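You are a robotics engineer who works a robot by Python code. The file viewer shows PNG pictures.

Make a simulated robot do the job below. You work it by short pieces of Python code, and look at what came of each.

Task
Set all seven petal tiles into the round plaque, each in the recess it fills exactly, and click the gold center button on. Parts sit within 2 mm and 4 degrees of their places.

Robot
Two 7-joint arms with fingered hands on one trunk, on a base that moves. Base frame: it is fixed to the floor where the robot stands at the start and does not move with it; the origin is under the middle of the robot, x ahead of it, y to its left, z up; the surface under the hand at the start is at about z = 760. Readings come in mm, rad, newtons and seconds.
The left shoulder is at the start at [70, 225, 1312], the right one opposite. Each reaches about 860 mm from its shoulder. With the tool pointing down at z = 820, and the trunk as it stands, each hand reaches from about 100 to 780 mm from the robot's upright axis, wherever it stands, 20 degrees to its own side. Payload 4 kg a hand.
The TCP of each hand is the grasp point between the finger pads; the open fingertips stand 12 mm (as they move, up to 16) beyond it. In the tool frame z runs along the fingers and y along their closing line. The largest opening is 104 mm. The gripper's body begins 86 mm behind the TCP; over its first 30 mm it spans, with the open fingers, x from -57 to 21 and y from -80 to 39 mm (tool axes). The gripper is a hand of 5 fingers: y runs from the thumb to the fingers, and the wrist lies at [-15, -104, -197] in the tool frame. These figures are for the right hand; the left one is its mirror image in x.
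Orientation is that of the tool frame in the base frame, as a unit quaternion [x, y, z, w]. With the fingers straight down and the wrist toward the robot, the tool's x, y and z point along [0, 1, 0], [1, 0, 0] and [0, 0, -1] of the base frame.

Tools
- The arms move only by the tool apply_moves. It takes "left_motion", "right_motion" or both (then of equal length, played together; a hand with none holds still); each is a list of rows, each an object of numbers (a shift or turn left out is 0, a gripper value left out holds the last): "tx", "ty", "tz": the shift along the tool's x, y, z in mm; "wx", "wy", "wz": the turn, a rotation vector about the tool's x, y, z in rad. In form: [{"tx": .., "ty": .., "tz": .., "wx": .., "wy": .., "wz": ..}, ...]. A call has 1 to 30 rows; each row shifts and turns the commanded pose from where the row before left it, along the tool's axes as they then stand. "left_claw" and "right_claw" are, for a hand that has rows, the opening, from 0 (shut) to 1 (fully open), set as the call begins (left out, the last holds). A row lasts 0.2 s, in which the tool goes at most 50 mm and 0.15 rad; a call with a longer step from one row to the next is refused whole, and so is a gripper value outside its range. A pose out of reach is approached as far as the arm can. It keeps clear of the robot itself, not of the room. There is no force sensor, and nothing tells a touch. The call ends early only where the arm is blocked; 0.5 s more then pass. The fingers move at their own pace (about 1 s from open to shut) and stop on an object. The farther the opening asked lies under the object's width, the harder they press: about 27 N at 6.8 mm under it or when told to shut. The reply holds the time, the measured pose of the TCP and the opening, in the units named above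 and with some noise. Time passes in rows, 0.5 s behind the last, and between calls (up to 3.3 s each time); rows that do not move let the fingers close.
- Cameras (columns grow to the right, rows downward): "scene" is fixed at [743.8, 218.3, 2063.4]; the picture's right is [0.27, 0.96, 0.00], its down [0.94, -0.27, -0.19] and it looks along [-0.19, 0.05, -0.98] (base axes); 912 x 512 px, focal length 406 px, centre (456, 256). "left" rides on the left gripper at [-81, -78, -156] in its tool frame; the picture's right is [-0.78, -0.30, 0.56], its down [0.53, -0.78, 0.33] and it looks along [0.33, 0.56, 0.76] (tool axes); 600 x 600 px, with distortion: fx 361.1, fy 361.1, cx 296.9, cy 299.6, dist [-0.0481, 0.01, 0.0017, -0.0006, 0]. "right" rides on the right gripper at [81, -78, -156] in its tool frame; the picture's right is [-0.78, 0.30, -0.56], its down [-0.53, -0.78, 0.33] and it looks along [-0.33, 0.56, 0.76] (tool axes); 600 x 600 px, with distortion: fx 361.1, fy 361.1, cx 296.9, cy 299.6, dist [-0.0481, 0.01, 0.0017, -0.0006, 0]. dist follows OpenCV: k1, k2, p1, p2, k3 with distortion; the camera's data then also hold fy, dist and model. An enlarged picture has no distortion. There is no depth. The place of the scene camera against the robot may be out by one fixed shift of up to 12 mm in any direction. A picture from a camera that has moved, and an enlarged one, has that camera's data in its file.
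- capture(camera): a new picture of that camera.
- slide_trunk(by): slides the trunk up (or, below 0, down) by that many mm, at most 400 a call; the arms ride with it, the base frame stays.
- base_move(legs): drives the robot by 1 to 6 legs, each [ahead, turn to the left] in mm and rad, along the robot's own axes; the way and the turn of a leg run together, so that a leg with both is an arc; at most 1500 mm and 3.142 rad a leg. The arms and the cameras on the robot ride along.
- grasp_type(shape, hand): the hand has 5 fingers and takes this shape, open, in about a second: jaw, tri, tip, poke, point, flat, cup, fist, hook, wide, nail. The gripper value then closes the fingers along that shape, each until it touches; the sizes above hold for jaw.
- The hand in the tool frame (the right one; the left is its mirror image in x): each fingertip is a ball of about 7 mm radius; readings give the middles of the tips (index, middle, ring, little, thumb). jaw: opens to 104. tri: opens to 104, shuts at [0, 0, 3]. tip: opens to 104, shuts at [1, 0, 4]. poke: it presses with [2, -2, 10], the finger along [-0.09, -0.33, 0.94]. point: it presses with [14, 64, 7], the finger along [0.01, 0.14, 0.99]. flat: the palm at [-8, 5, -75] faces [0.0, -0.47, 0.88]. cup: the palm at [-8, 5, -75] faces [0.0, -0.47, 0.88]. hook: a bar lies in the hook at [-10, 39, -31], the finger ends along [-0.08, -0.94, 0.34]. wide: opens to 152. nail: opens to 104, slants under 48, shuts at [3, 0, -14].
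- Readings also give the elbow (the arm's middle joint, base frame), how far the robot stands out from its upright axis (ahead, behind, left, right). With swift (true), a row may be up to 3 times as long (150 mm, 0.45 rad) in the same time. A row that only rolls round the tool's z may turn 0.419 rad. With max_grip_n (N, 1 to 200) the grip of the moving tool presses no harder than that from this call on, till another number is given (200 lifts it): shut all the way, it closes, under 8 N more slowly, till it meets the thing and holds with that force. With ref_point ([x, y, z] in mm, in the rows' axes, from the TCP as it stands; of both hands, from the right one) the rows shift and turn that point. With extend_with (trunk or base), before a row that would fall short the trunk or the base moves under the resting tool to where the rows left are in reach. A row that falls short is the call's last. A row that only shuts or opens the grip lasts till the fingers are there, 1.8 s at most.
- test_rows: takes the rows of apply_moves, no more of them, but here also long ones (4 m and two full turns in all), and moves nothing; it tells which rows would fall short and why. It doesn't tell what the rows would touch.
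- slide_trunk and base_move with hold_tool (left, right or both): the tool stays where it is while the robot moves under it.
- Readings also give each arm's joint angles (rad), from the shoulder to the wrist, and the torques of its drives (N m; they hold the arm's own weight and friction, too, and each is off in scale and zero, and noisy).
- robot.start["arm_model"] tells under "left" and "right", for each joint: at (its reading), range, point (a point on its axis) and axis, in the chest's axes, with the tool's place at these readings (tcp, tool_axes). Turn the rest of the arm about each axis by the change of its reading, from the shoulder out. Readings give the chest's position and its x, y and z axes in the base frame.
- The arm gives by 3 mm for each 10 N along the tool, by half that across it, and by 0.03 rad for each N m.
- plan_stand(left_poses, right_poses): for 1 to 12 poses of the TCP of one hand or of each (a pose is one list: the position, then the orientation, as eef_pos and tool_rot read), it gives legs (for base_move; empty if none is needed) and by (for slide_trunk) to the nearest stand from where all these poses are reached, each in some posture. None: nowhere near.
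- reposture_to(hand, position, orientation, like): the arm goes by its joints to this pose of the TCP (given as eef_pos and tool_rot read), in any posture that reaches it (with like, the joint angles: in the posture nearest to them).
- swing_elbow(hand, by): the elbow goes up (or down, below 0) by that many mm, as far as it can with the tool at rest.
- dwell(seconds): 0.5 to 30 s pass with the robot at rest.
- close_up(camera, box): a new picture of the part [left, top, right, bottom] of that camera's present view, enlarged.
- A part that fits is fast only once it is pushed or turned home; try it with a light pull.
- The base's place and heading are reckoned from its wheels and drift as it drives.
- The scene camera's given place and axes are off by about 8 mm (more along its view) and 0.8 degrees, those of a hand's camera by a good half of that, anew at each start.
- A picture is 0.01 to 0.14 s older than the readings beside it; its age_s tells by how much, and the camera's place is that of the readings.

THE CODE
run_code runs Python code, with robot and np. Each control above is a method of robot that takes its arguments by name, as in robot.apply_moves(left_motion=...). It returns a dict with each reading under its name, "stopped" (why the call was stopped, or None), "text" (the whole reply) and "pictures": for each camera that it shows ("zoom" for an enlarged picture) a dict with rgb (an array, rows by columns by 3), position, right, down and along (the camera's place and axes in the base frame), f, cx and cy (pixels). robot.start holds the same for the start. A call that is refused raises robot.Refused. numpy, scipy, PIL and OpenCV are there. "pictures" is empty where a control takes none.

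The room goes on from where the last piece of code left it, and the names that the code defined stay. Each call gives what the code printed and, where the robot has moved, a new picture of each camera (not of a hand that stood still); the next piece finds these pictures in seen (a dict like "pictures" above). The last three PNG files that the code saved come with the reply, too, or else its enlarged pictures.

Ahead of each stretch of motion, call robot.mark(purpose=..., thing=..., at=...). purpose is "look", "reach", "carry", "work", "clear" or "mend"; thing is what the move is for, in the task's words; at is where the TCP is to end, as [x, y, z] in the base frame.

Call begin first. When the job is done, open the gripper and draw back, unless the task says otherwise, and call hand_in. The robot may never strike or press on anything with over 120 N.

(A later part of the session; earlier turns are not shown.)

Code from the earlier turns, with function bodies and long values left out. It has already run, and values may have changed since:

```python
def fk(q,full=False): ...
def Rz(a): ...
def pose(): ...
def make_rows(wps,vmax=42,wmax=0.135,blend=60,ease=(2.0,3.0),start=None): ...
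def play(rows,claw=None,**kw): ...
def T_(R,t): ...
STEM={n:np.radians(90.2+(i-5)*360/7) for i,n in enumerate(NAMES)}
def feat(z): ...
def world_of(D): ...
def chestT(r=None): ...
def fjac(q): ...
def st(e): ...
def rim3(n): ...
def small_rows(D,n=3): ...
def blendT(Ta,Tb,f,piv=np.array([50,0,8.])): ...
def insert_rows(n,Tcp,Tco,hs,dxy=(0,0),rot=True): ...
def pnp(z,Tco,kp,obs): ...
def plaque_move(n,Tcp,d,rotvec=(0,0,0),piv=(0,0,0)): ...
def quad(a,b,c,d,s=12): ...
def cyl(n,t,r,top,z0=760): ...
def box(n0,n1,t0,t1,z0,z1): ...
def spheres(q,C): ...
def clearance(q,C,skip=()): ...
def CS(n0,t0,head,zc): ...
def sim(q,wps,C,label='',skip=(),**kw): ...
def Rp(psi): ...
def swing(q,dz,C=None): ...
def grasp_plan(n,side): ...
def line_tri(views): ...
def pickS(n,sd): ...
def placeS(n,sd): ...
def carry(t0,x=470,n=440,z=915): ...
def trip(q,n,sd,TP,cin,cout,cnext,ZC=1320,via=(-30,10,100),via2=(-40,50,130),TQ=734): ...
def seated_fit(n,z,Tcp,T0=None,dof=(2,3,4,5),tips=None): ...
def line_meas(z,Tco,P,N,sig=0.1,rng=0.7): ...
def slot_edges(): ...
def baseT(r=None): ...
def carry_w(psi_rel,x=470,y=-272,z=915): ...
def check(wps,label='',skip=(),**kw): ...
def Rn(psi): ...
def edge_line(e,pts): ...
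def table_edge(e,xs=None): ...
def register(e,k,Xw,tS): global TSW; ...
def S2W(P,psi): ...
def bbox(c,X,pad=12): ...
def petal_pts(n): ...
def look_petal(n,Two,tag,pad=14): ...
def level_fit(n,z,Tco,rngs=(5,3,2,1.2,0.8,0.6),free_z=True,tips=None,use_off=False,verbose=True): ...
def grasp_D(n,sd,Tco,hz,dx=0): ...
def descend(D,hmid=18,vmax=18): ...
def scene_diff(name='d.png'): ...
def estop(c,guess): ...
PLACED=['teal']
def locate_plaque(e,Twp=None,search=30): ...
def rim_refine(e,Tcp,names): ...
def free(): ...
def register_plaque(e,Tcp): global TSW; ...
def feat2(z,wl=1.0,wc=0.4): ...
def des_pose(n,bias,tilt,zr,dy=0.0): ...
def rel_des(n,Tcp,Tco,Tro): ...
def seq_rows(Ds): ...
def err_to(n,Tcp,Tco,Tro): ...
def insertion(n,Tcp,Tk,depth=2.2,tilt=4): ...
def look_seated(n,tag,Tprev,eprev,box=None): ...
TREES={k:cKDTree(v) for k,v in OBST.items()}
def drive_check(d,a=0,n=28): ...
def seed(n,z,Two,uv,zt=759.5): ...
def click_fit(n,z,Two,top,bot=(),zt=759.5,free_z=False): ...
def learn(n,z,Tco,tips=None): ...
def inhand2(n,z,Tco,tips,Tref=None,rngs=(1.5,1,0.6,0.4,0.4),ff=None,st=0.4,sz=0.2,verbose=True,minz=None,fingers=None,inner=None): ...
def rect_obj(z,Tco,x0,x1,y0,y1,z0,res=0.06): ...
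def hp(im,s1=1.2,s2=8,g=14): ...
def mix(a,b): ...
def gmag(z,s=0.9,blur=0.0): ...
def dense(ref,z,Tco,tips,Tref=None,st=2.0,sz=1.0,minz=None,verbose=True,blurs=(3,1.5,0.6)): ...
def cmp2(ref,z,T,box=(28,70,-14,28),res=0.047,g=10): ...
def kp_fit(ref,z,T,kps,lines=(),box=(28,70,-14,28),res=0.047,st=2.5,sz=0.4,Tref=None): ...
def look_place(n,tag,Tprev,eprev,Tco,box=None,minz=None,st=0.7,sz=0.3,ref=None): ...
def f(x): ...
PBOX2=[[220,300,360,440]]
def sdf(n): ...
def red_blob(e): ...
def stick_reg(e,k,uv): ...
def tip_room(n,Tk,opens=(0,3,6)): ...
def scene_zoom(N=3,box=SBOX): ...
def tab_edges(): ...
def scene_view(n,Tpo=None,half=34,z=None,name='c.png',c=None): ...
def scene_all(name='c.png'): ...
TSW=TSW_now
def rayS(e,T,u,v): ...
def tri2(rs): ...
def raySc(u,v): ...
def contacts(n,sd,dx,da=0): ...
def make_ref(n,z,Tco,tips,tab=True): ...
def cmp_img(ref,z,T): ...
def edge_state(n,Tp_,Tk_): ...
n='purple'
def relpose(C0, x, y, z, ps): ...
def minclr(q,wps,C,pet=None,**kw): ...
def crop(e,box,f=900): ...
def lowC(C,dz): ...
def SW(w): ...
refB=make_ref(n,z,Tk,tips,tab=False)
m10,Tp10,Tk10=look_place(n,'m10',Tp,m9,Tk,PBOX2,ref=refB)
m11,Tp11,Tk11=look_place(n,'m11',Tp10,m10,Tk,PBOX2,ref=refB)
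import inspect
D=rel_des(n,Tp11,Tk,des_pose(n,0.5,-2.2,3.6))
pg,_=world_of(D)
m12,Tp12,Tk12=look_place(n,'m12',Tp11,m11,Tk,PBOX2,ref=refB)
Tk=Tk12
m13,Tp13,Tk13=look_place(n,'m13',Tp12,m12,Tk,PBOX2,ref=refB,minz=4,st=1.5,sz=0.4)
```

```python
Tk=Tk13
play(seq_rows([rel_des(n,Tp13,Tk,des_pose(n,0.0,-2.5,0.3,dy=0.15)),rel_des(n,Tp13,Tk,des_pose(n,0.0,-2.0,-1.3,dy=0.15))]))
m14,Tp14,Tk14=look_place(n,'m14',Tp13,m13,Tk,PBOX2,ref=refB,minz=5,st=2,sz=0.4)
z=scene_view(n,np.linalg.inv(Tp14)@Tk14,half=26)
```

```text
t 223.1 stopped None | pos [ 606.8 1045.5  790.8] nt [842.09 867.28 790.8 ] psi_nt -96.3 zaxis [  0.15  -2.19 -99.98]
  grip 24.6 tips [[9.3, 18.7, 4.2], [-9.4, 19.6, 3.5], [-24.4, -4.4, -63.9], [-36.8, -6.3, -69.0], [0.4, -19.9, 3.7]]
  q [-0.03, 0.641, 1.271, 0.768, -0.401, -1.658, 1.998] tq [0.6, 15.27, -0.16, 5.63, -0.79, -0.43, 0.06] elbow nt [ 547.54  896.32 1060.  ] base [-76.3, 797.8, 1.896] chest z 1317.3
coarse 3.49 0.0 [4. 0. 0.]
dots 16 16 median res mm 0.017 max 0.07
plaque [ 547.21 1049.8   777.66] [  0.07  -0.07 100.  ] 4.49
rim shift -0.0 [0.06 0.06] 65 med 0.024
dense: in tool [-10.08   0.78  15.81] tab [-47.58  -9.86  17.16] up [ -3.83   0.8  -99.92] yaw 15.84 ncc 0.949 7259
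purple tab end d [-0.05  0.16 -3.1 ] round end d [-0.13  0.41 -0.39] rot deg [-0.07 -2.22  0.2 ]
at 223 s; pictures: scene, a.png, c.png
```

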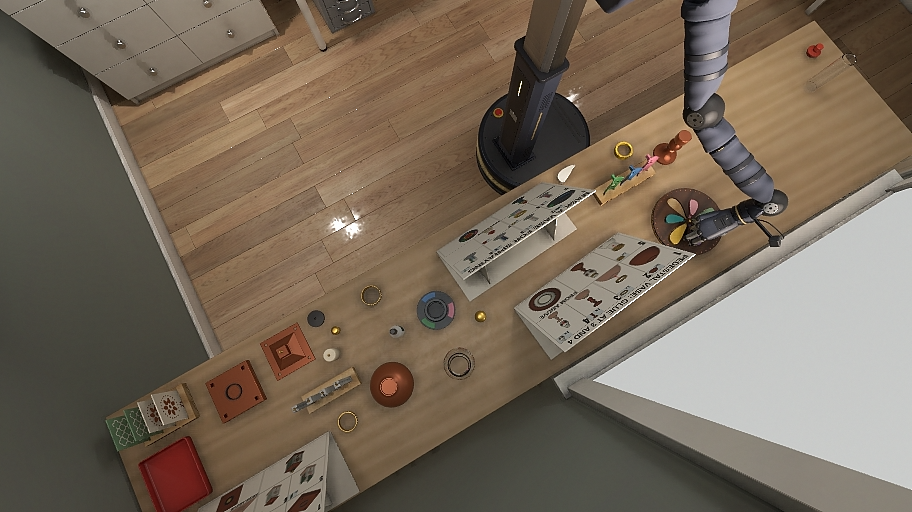

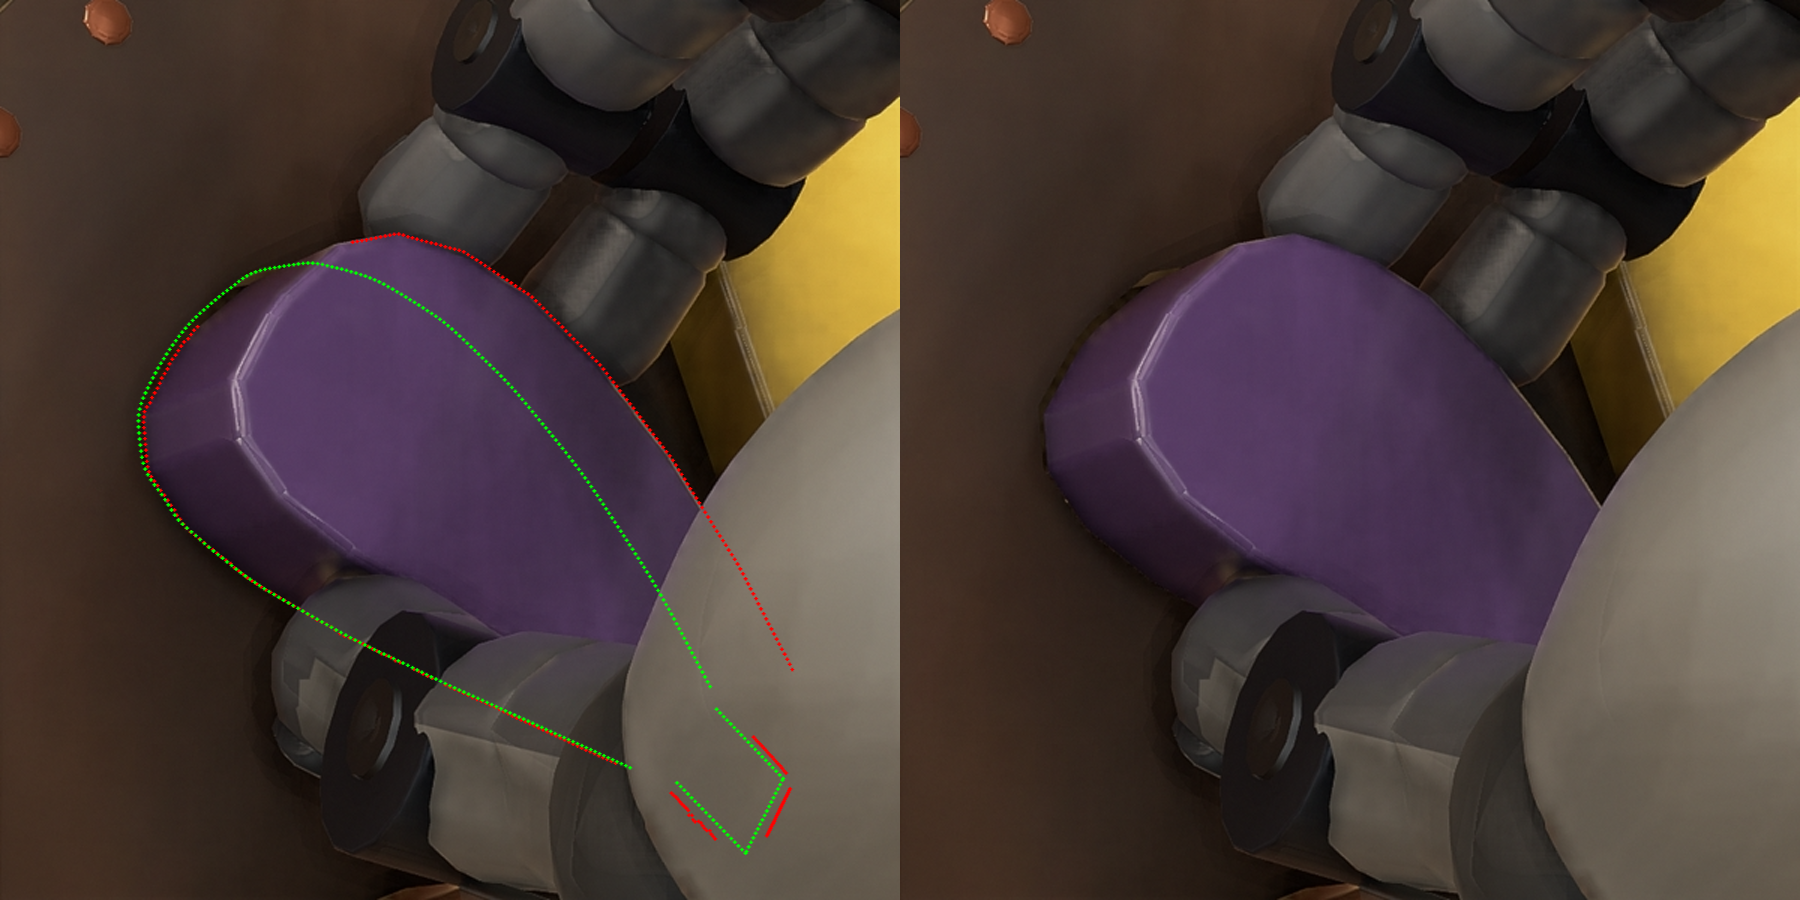

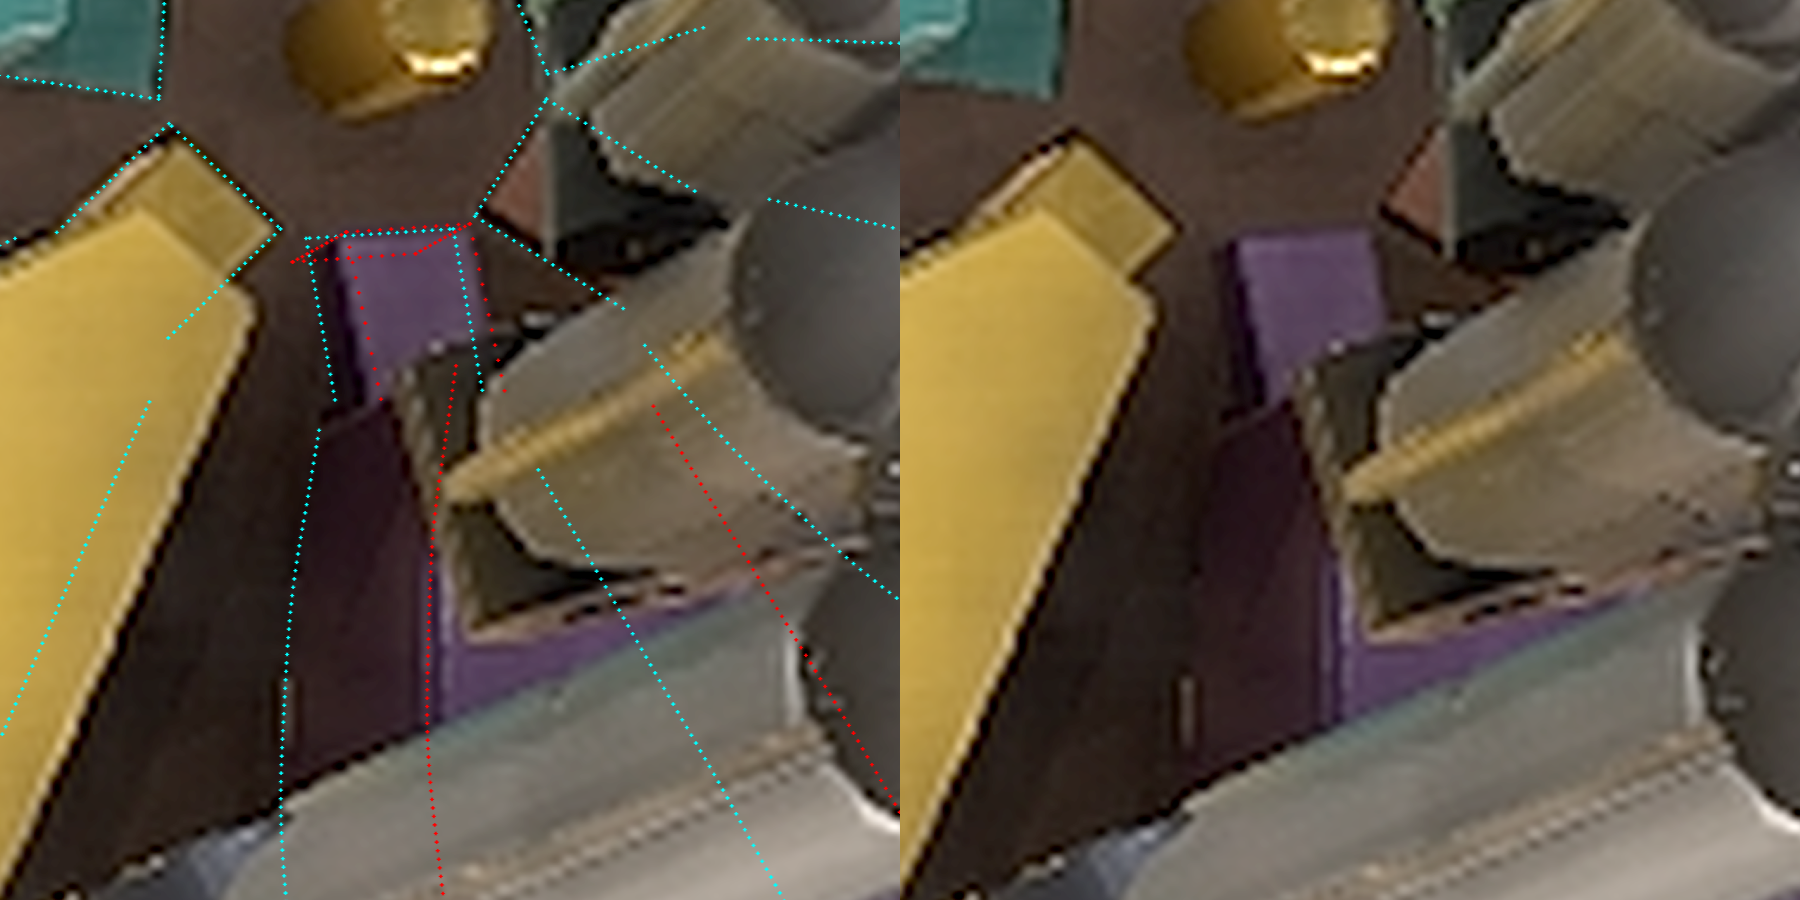

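```python
Tk=Tk14
play(seq_rows([rel_des(n,Tp14,Tk,des_pose(n,-0.1,-1.8,-1.7,dy=0.3))]))
m15,Tp15,Tk15=look_place(n,'m15',Tp14,m14,Tk,PBOX2,ref=refB,minz=5,st=2,sz=0.4)
```

```text
t 223.5 stopped None | pos [ 606.2 1044.8  789.2] nt [841.33 866.74 789.2 ] psi_nt -96.3 zaxis [ -0.27  -2.02 -99.98]
  grip 24.7 tips [[9.3, 18.7, 4.2], [-9.4, 19.6, 3.5], [-24.4, -4.4, -63.9], [-36.8, -6.3, -69.0], [0.4, -19.9, 3.7]]
  q [-0.03, 0.646, 1.274, 0.756, -0.398, -1.655, 1.995] tq [0.57, 15.12, 0.34, 5.17, -0.7, -0.47, 0.07] elbow nt [ 550.6   895.35 1065.3 ] base [-76.3, 797.8, 1.896] chest z 1317.3
coarse 3.87 -0.5 [-1. -1. -0.]
dots 16 16 median res mm 0.016 max 0.05
plaque [ 546.5  1049.57  778.67] [ -0.08   0.01 100.  ] 4.47
rim shift -0.0 [0.13 0.06] 60 med 0.024
dense: in tool [-10.11   0.71  15.84] tab [-47.53 -10.22  16.96] up [ -3.24   0.83 -99.94] yaw 16.28 ncc 0.941 7259
purple tab end d [-0.51 -0.46 -3.73] round end d [-0.5  -0.78 -2.05] rot deg [-0.14 -1.39 -0.26]
at 223 s; pictures: scene, a.png
```

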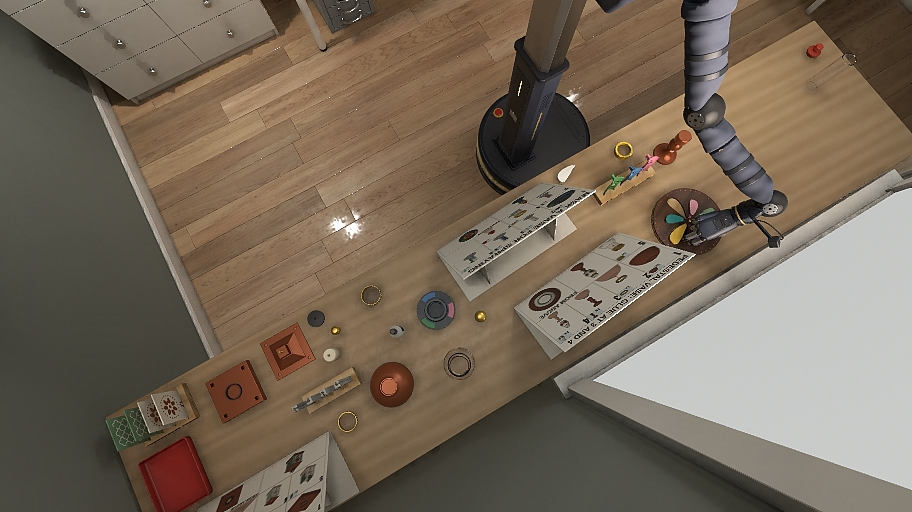

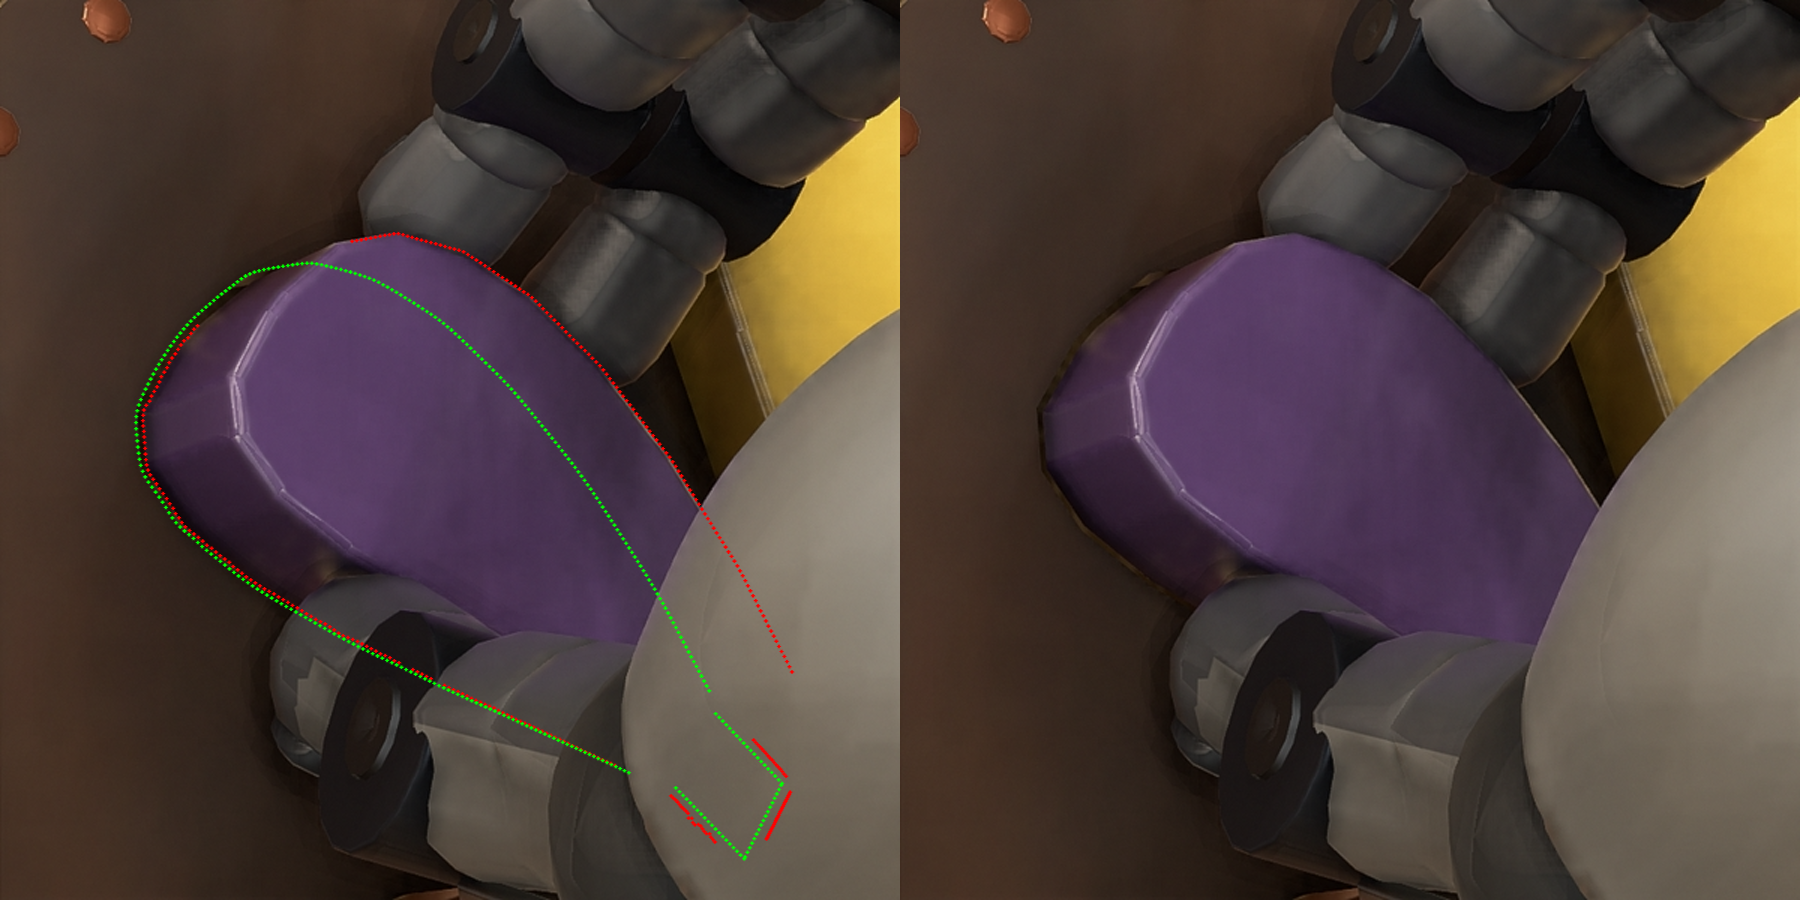

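```python
p,R=pose()
robot.mark(purpose='clear',thing='purple petal tile',at=[float(v) for v in p+[0,0,46]])
play([dict()],claw=35/104)
m16,Tp16=look_seated(n,'m16',Tp15,m15,PBOX2)
z=scene_view(n,T_(Rz(STEM[n]),[0,0,-5.9]),half=26)
```

```text
t 224.5 stopped None | pos [ 606.2 1044.7  789.2] nt [841.31 866.65 789.2 ] psi_nt -96.3 zaxis [ -0.46  -2.03 -99.98]
  grip 33.9 tips [[9.2, 24.5, 4.5], [-9.3, 23.5, 4.2], [-24.4, -4.4, -63.9], [-36.8, -6.3, -69.0], [-0.1, -26.4, 3.0]]
  q [-0.03, 0.646, 1.274, 0.756, -0.398, -1.656, 1.993] tq [0.5, 15.18, -0.09, 5.62, -0.65, -0.41, 0.05] elbow nt [ 550.6   895.35 1065.3 ] base [-76.3, 797.8, 1.896] chest z 1317.3
coarse 3.76 0.5 [1. 0. 0.]
dots 16 16 median res mm 0.016 max 0.05
plaque [ 546.43 1049.53  778.61] [ -0.12   0.02 100.  ] 4.48
purple tab end d [-0.49 -0.48 -6.  ] round end d [-0.45 -0.83 -6.  ] rot deg [ 0.   -0.   -0.29]
at 225 s; pictures: scene, right, a.png, c.png
```

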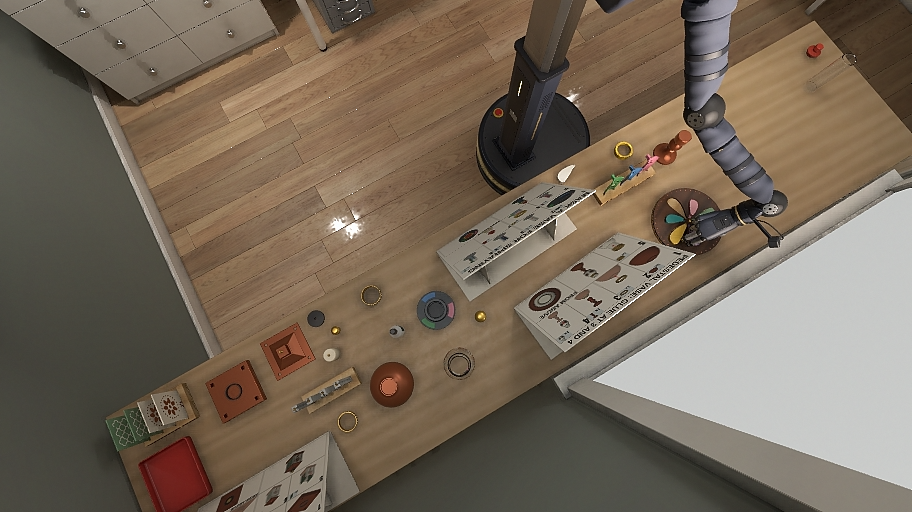

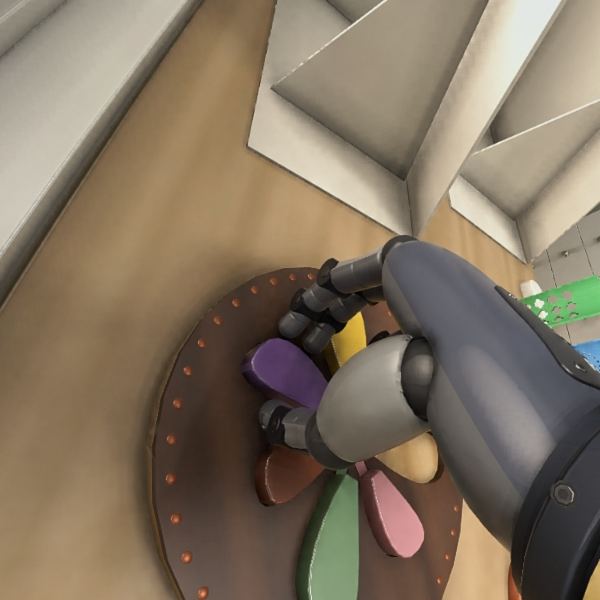

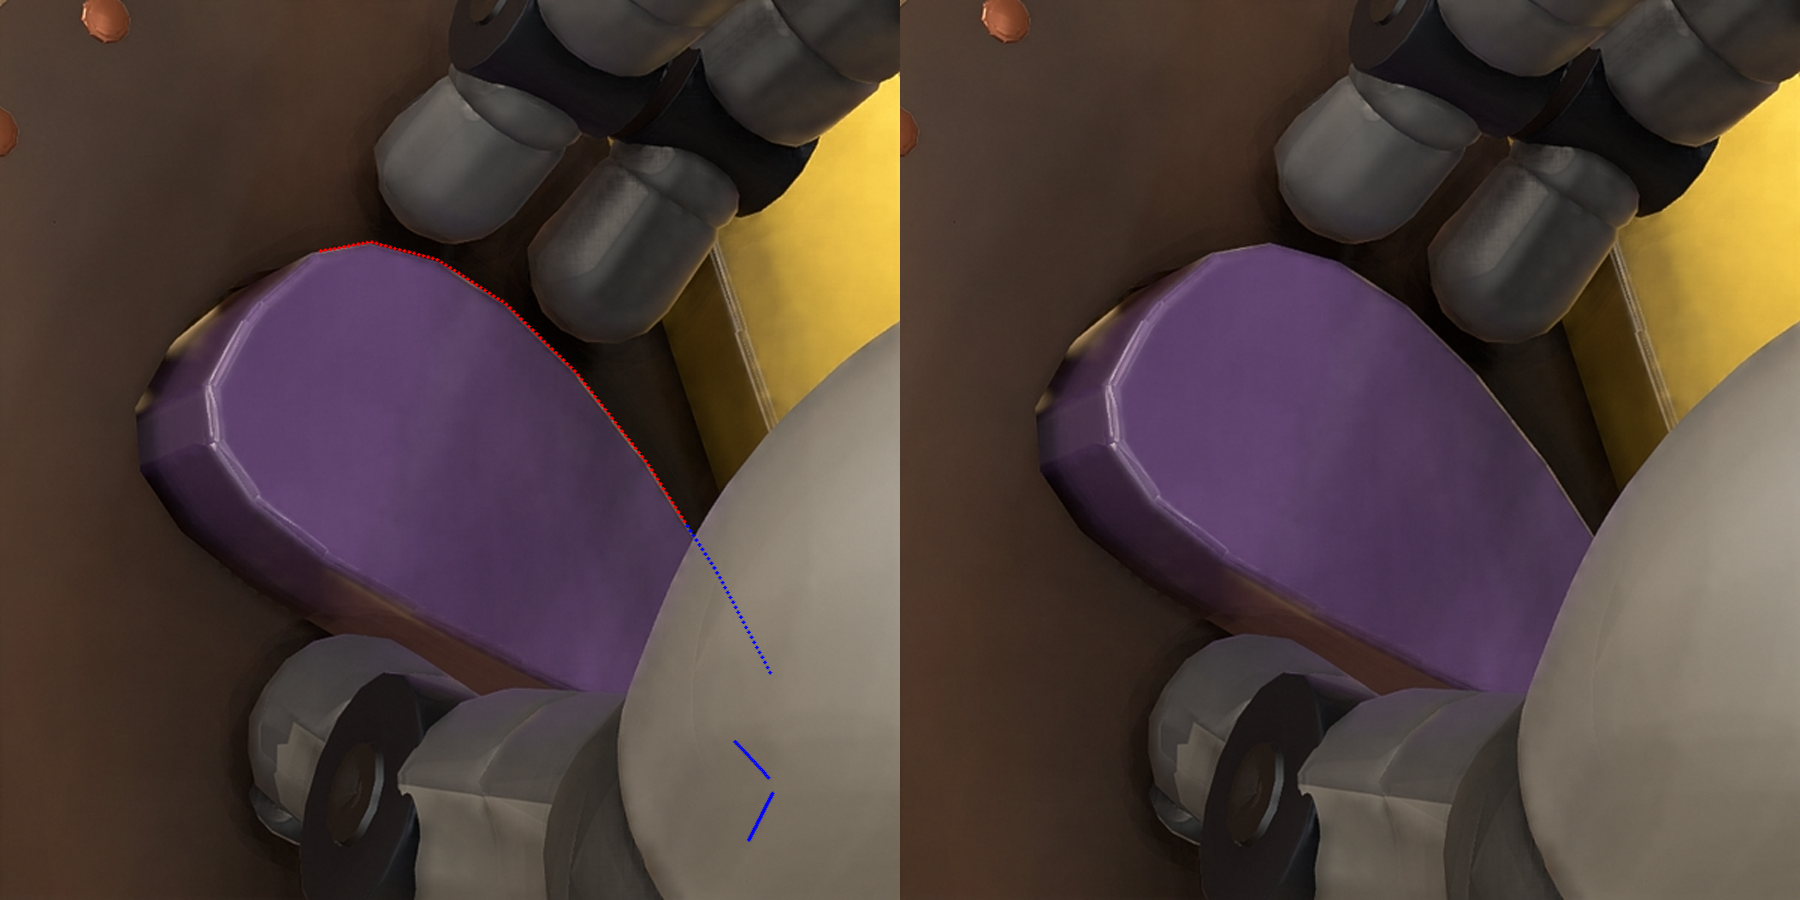

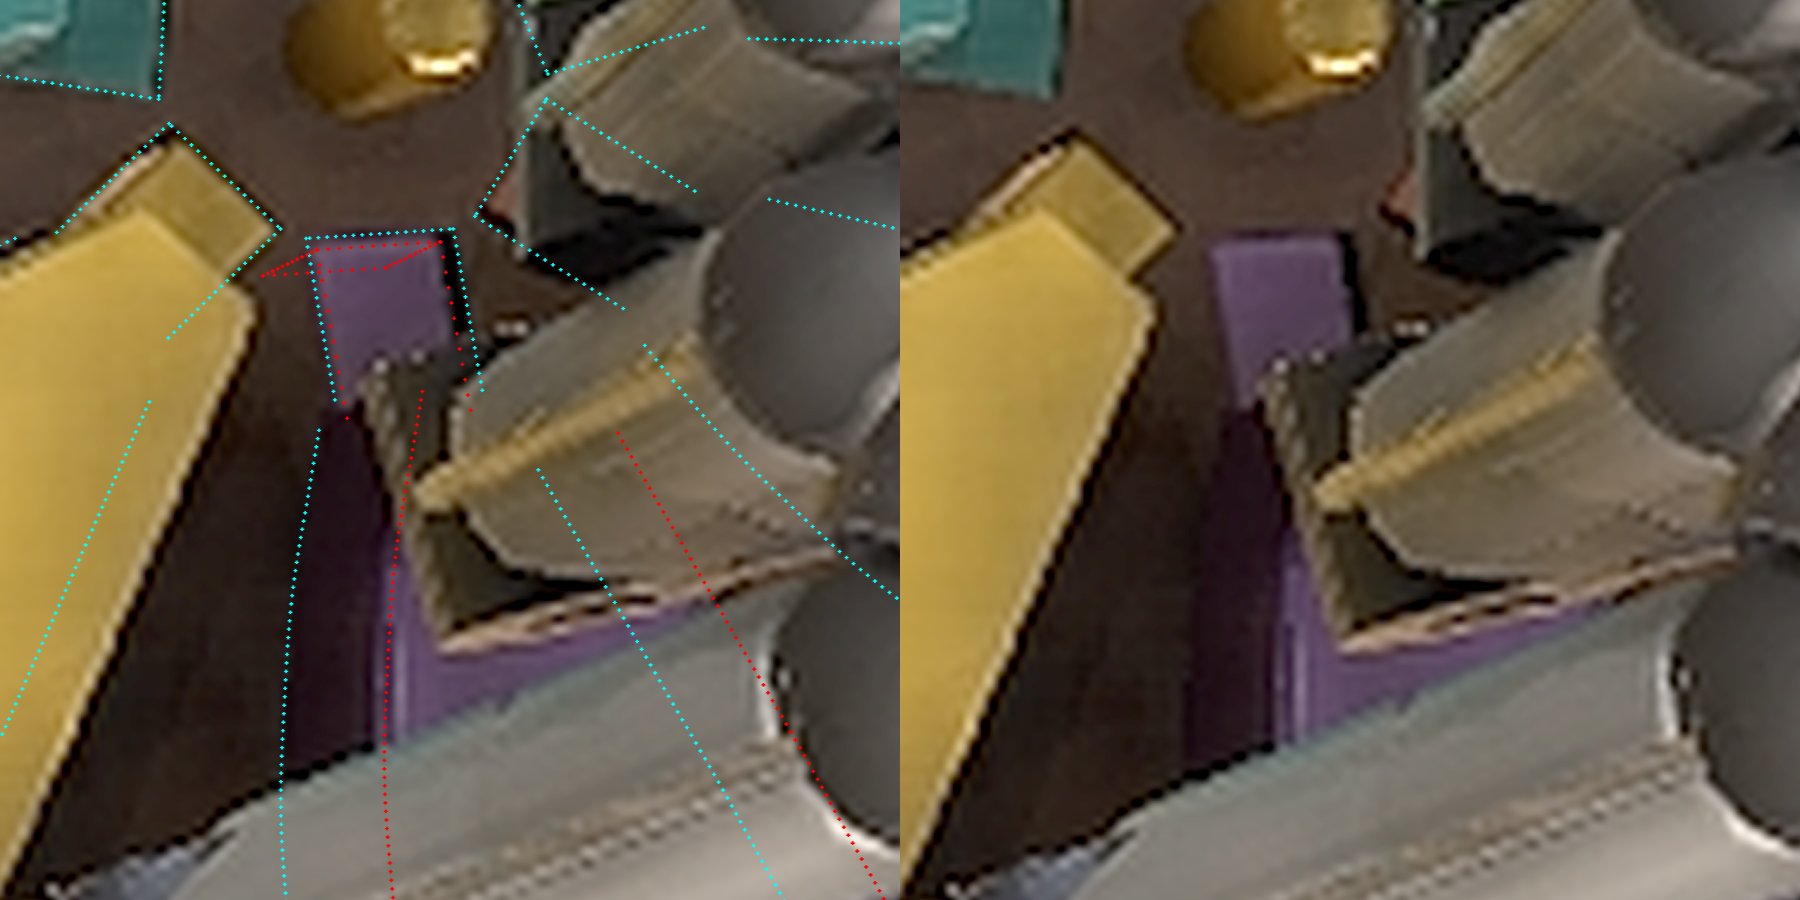

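```python
PLACED.append('purple')
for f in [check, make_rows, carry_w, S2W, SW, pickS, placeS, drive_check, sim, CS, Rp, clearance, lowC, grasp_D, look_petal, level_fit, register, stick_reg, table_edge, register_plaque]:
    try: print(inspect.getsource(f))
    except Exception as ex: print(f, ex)
print(pickS('white',1),placeS('white',1),pickS('white',-1),placeS('white',-1))
```

```text
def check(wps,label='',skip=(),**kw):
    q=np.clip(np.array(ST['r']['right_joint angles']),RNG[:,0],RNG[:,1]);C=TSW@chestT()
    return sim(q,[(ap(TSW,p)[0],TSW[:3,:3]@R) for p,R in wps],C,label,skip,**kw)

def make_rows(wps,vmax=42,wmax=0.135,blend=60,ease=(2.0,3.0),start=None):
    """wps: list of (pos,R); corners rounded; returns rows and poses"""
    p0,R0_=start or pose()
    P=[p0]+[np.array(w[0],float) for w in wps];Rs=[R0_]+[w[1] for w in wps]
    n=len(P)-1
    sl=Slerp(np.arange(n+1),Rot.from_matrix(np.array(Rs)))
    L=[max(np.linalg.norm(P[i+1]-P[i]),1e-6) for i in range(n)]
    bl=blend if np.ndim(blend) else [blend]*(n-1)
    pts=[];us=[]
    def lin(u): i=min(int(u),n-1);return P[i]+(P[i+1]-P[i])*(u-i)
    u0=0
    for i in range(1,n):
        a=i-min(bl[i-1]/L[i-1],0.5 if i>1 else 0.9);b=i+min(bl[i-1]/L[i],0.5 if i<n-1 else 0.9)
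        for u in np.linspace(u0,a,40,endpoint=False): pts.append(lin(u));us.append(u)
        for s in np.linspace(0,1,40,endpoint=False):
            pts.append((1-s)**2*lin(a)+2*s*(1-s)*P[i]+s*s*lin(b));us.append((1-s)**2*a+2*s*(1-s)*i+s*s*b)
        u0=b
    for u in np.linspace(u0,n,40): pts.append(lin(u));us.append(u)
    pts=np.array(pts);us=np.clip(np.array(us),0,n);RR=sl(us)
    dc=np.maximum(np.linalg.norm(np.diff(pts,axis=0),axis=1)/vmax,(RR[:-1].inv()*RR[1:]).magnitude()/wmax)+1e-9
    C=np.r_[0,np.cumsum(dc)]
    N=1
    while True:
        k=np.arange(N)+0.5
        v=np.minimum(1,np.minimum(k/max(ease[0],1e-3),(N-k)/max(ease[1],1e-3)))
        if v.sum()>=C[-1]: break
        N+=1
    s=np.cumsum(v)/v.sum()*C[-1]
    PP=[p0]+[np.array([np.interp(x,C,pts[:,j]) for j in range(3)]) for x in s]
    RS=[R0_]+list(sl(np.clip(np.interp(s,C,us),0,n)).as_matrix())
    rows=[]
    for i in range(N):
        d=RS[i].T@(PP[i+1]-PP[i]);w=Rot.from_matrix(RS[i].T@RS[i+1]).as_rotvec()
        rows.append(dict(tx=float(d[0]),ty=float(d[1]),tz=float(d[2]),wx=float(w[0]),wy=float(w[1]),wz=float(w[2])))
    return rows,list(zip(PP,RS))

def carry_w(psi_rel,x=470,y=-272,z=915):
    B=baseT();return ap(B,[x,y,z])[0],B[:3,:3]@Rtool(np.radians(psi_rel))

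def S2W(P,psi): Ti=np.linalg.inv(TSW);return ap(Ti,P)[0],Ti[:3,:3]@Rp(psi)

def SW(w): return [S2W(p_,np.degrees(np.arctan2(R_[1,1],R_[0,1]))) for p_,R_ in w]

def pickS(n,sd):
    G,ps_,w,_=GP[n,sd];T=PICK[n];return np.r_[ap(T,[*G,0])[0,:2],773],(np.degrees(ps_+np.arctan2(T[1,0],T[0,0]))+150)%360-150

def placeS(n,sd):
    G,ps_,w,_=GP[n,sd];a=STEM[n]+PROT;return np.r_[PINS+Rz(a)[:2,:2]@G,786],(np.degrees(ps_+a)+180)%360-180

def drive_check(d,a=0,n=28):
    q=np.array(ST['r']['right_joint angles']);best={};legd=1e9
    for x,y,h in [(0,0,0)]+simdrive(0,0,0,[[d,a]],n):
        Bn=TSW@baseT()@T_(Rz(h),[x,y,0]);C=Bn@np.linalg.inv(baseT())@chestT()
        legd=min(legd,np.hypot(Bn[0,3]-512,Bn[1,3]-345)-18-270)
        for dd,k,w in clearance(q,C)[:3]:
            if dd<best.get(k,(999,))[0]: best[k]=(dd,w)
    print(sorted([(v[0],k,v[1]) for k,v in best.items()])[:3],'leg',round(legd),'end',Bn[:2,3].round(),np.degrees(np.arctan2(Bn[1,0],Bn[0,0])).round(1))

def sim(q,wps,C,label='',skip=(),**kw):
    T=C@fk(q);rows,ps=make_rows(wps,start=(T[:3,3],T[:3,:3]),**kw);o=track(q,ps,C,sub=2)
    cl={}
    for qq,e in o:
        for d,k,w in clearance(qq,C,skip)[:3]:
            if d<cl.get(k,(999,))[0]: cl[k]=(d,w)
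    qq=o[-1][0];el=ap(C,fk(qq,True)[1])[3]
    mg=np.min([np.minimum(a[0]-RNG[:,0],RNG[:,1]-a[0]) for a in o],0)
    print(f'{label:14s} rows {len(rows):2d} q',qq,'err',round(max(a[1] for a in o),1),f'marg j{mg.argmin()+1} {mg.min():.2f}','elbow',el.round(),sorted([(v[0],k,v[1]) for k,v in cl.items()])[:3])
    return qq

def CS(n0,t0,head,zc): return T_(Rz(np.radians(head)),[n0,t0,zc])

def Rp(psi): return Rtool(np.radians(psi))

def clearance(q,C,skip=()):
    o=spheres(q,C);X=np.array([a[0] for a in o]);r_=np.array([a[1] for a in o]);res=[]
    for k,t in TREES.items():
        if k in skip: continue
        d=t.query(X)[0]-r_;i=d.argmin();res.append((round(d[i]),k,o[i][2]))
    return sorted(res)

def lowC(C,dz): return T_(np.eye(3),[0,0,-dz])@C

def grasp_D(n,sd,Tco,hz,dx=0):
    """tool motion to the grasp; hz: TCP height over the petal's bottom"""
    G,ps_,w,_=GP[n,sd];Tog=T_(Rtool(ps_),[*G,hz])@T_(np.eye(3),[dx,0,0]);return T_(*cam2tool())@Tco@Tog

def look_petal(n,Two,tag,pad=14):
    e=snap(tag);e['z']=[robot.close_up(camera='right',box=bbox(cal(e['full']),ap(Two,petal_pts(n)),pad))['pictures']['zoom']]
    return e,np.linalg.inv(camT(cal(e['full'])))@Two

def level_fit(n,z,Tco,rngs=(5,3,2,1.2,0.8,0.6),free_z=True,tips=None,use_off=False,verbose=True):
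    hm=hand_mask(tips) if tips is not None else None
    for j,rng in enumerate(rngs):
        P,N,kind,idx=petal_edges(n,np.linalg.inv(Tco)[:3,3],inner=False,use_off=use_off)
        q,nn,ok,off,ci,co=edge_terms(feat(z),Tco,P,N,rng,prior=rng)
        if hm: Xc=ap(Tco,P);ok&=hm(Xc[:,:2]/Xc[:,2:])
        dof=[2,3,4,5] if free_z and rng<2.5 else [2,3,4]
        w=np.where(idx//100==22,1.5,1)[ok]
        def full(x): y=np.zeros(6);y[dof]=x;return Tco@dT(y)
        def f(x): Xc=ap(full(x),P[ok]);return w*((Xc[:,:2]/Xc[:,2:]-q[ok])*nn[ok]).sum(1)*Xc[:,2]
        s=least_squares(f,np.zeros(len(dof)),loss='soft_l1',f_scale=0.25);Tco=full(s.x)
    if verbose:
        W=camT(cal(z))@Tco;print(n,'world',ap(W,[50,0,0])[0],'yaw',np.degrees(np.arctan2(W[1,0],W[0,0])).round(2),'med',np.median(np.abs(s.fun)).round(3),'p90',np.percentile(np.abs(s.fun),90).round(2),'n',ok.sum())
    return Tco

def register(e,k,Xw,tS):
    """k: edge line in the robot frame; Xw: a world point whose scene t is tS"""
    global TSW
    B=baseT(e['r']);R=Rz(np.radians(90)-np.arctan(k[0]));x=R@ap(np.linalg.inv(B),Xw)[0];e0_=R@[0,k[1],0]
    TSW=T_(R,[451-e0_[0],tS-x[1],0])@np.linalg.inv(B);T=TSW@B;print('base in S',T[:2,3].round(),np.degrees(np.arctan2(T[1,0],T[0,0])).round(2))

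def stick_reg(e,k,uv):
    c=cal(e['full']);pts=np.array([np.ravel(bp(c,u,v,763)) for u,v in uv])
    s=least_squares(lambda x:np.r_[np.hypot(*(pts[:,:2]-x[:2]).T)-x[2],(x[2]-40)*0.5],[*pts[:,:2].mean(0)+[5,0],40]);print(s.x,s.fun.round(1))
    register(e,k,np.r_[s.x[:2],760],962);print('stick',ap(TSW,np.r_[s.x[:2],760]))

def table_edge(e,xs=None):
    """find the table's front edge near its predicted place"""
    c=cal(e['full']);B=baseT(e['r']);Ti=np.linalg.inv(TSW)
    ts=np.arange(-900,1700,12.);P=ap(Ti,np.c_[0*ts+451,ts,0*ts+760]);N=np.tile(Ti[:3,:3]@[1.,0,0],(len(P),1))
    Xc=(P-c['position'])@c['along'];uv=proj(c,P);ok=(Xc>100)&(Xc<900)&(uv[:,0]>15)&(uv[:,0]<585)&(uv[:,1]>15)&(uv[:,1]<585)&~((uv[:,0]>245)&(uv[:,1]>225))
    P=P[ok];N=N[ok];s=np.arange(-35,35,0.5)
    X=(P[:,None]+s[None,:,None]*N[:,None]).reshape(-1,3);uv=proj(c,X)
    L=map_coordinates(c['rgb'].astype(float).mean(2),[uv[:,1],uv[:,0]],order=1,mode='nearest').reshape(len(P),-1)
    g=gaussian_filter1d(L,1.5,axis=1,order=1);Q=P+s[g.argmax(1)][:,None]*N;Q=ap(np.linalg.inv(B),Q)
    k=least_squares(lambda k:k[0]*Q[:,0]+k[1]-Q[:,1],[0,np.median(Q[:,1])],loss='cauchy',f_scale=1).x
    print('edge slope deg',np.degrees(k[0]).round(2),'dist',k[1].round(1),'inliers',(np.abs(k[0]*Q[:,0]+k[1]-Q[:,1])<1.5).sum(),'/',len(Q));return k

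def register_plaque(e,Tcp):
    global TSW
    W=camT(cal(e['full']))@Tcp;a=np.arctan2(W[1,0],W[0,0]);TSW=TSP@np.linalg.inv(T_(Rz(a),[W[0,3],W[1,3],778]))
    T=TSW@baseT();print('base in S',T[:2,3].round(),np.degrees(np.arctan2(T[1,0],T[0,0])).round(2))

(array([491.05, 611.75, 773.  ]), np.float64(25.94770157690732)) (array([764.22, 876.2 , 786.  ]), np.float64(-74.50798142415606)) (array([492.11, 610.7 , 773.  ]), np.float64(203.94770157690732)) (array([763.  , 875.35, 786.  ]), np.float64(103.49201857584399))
at 225 s; pictures: none, as the robot has not moved
```

```python
p,R=pose()
wps=[(p+[0,0,46],R),S2W([850,990,850],-78),S2W([690,1150,885],-25),carry_w(-55,490,-255,900)]
qc=check(wps,'retreat')
n='white';sd=1
P,psi=pickS(n,sd)
zc=(TSW@chestT())[2,3]
T=TSW@chestT();print(T[:3,3],np.degrees(np.arctan2(T[1,0],T[0,0])),(TSW@baseT())[:3,3])
off=np.linalg.inv(baseT())@chestT()
for t0 in (120,160,200,240,280):
    C=T_(Rz(np.radians(90.6)),[167,t0,0])@off
    q1=sim(qc,[(P+[0,0,45],Rp(psi)),(P+[0,0,1],Rp(psi))],C,f't0 {t0}')
    print('   start',(C@fk(qc))[:3,3].round(), clearance(qc,C)[:3])
print(list(TREES))
```

```text
retreat        rows 22 q [ 0.15  0.13 -0.25  1.86 -0.44 -1.71  1.09] err 0.0 marg j6 0.11 elbow [422. 971. 996.] [(41, 'wall', 'cam'), (71, 'sill', 'cam'), (86, 'stick', 'fore')]
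[ 160.2   830.97 1317.3 ] 90.69162197624101 [161.17 831.39  -0.  ]
t0 120         rows  7 q [ 0.1   0.17 -0.14  1.48 -0.44 -1.37  1.32] err 0.0 marg j6 0.31 elbow [442. 245. 995.] [(22, 'board1', 'hand'), (76, 'stencils', 'hand'), (171, 'yring', 'hand')]
   start [417. 613. 900.] [(116, 'board1', 'hand'), (155, 'stencils', 'hand'), (220, 'yring', 'tips')]
t0 160         rows  7 q [-0.02  0.18 -0.14  1.61 -0.45 -1.39  1.33] err 0.0 marg j6 0.31 elbow [448. 246. 992.] [(22, 'board1', 'hand'), (76, 'stencils', 'hand'), (171, 'yring', 'hand')]
   start [417. 653. 900.] [(115, 'board1', 'upper'), (149, 'stencils', 'hand'), (189, 'yring', 'tips')]
t0 200         rows  7 q [-0.14  0.2  -0.13  1.73 -0.45 -1.39  1.35] err 0.0 marg j6 0.31 elbow [452. 247. 994.] [(22, 'board1', 'hand'), (76, 'stencils', 'hand'), (157, 'yring', 'tips')]
   start [417. 693. 900.] [(112, 'board1', 'upper'), (148, 'stencils', 'hand'), (162, 'yring', 'tips')]
t0 240         rows  8 q [-0.26  0.21 -0.12  1.83 -0.46 -1.39  1.37] err 0.0 marg j6 0.30 elbow [ 457.  248. 1000.] [(22, 'board1', 'hand'), (76, 'stencils', 'hand'), (135, 'yring', 'tips')]
   start [417. 733. 900.] [(109, 'board1', 'upper'), (139, 'yring', 'tips'), (148, 'stencils', 'hand')]
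t0 280         rows  8 q [-0.39  0.22 -0.12  1.92 -0.48 -1.37  1.4 ] err 0.0 marg j6 0.30 elbow [ 461.  250. 1011.] [(22, 'board1', 'hand'), (75, 'stencils', 'hand'), (117, 'yring', 'tips')]
   start [417. 773. 900.] [(107, 'board1', 'upper'), (123, 'yring', 'tips'), (148, 'stencils', 'hand')]
['board1', 'board2', 'board3', 'wall', 'sill', 'vase', 'glue', 'bowl', 'posts', 'candle', 'roof', 'stencils', 'stick', 'ring', 'disc', 'finial', 'yring', 'tube']
at 225 s; pictures: none, as the robot has not moved
```

```python
rows,ps=make_rows(wps,blend=[25,60,60])
robot.mark(purpose='clear',thing='purple petal tile',at=[float(v) for v in wps[-1][0]])
play(rows)
z=scene_all()
drive_check(-595,0)
```

```text
t 229.5 stopped None | pos [   8.8 1346.4  904.3] nt [ 334.83 1304.13  904.3 ] psi_nt 39.6 zaxis [  -0.26    0.5  -100.  ]
  grip 34.2 tips [[9.2, 24.5, 4.5], [-9.3, 23.5, 4.2], [-24.6, -6.7, -54.7], [-36.3, -8.3, -61.6], [0.0, -24.6, 2.8]]
  q [0.157, 0.154, -0.269, 1.866, -0.419, -1.723, 1.112] tq [10.11, 0.88, 1.28, 5.98, -0.62, 0.33, 0.09] elbow nt [375.67 954.31 996.6 ] base [-76.3, 797.8, 1.896] chest z 1317.6
[(96, 'board1', 'upper'), (119, 'yring', 'tips'), (125, 'stick', 'hand')] leg 57 end [168. 236.] 90.6
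at 230 s; pictures: scene, right, c.png
```

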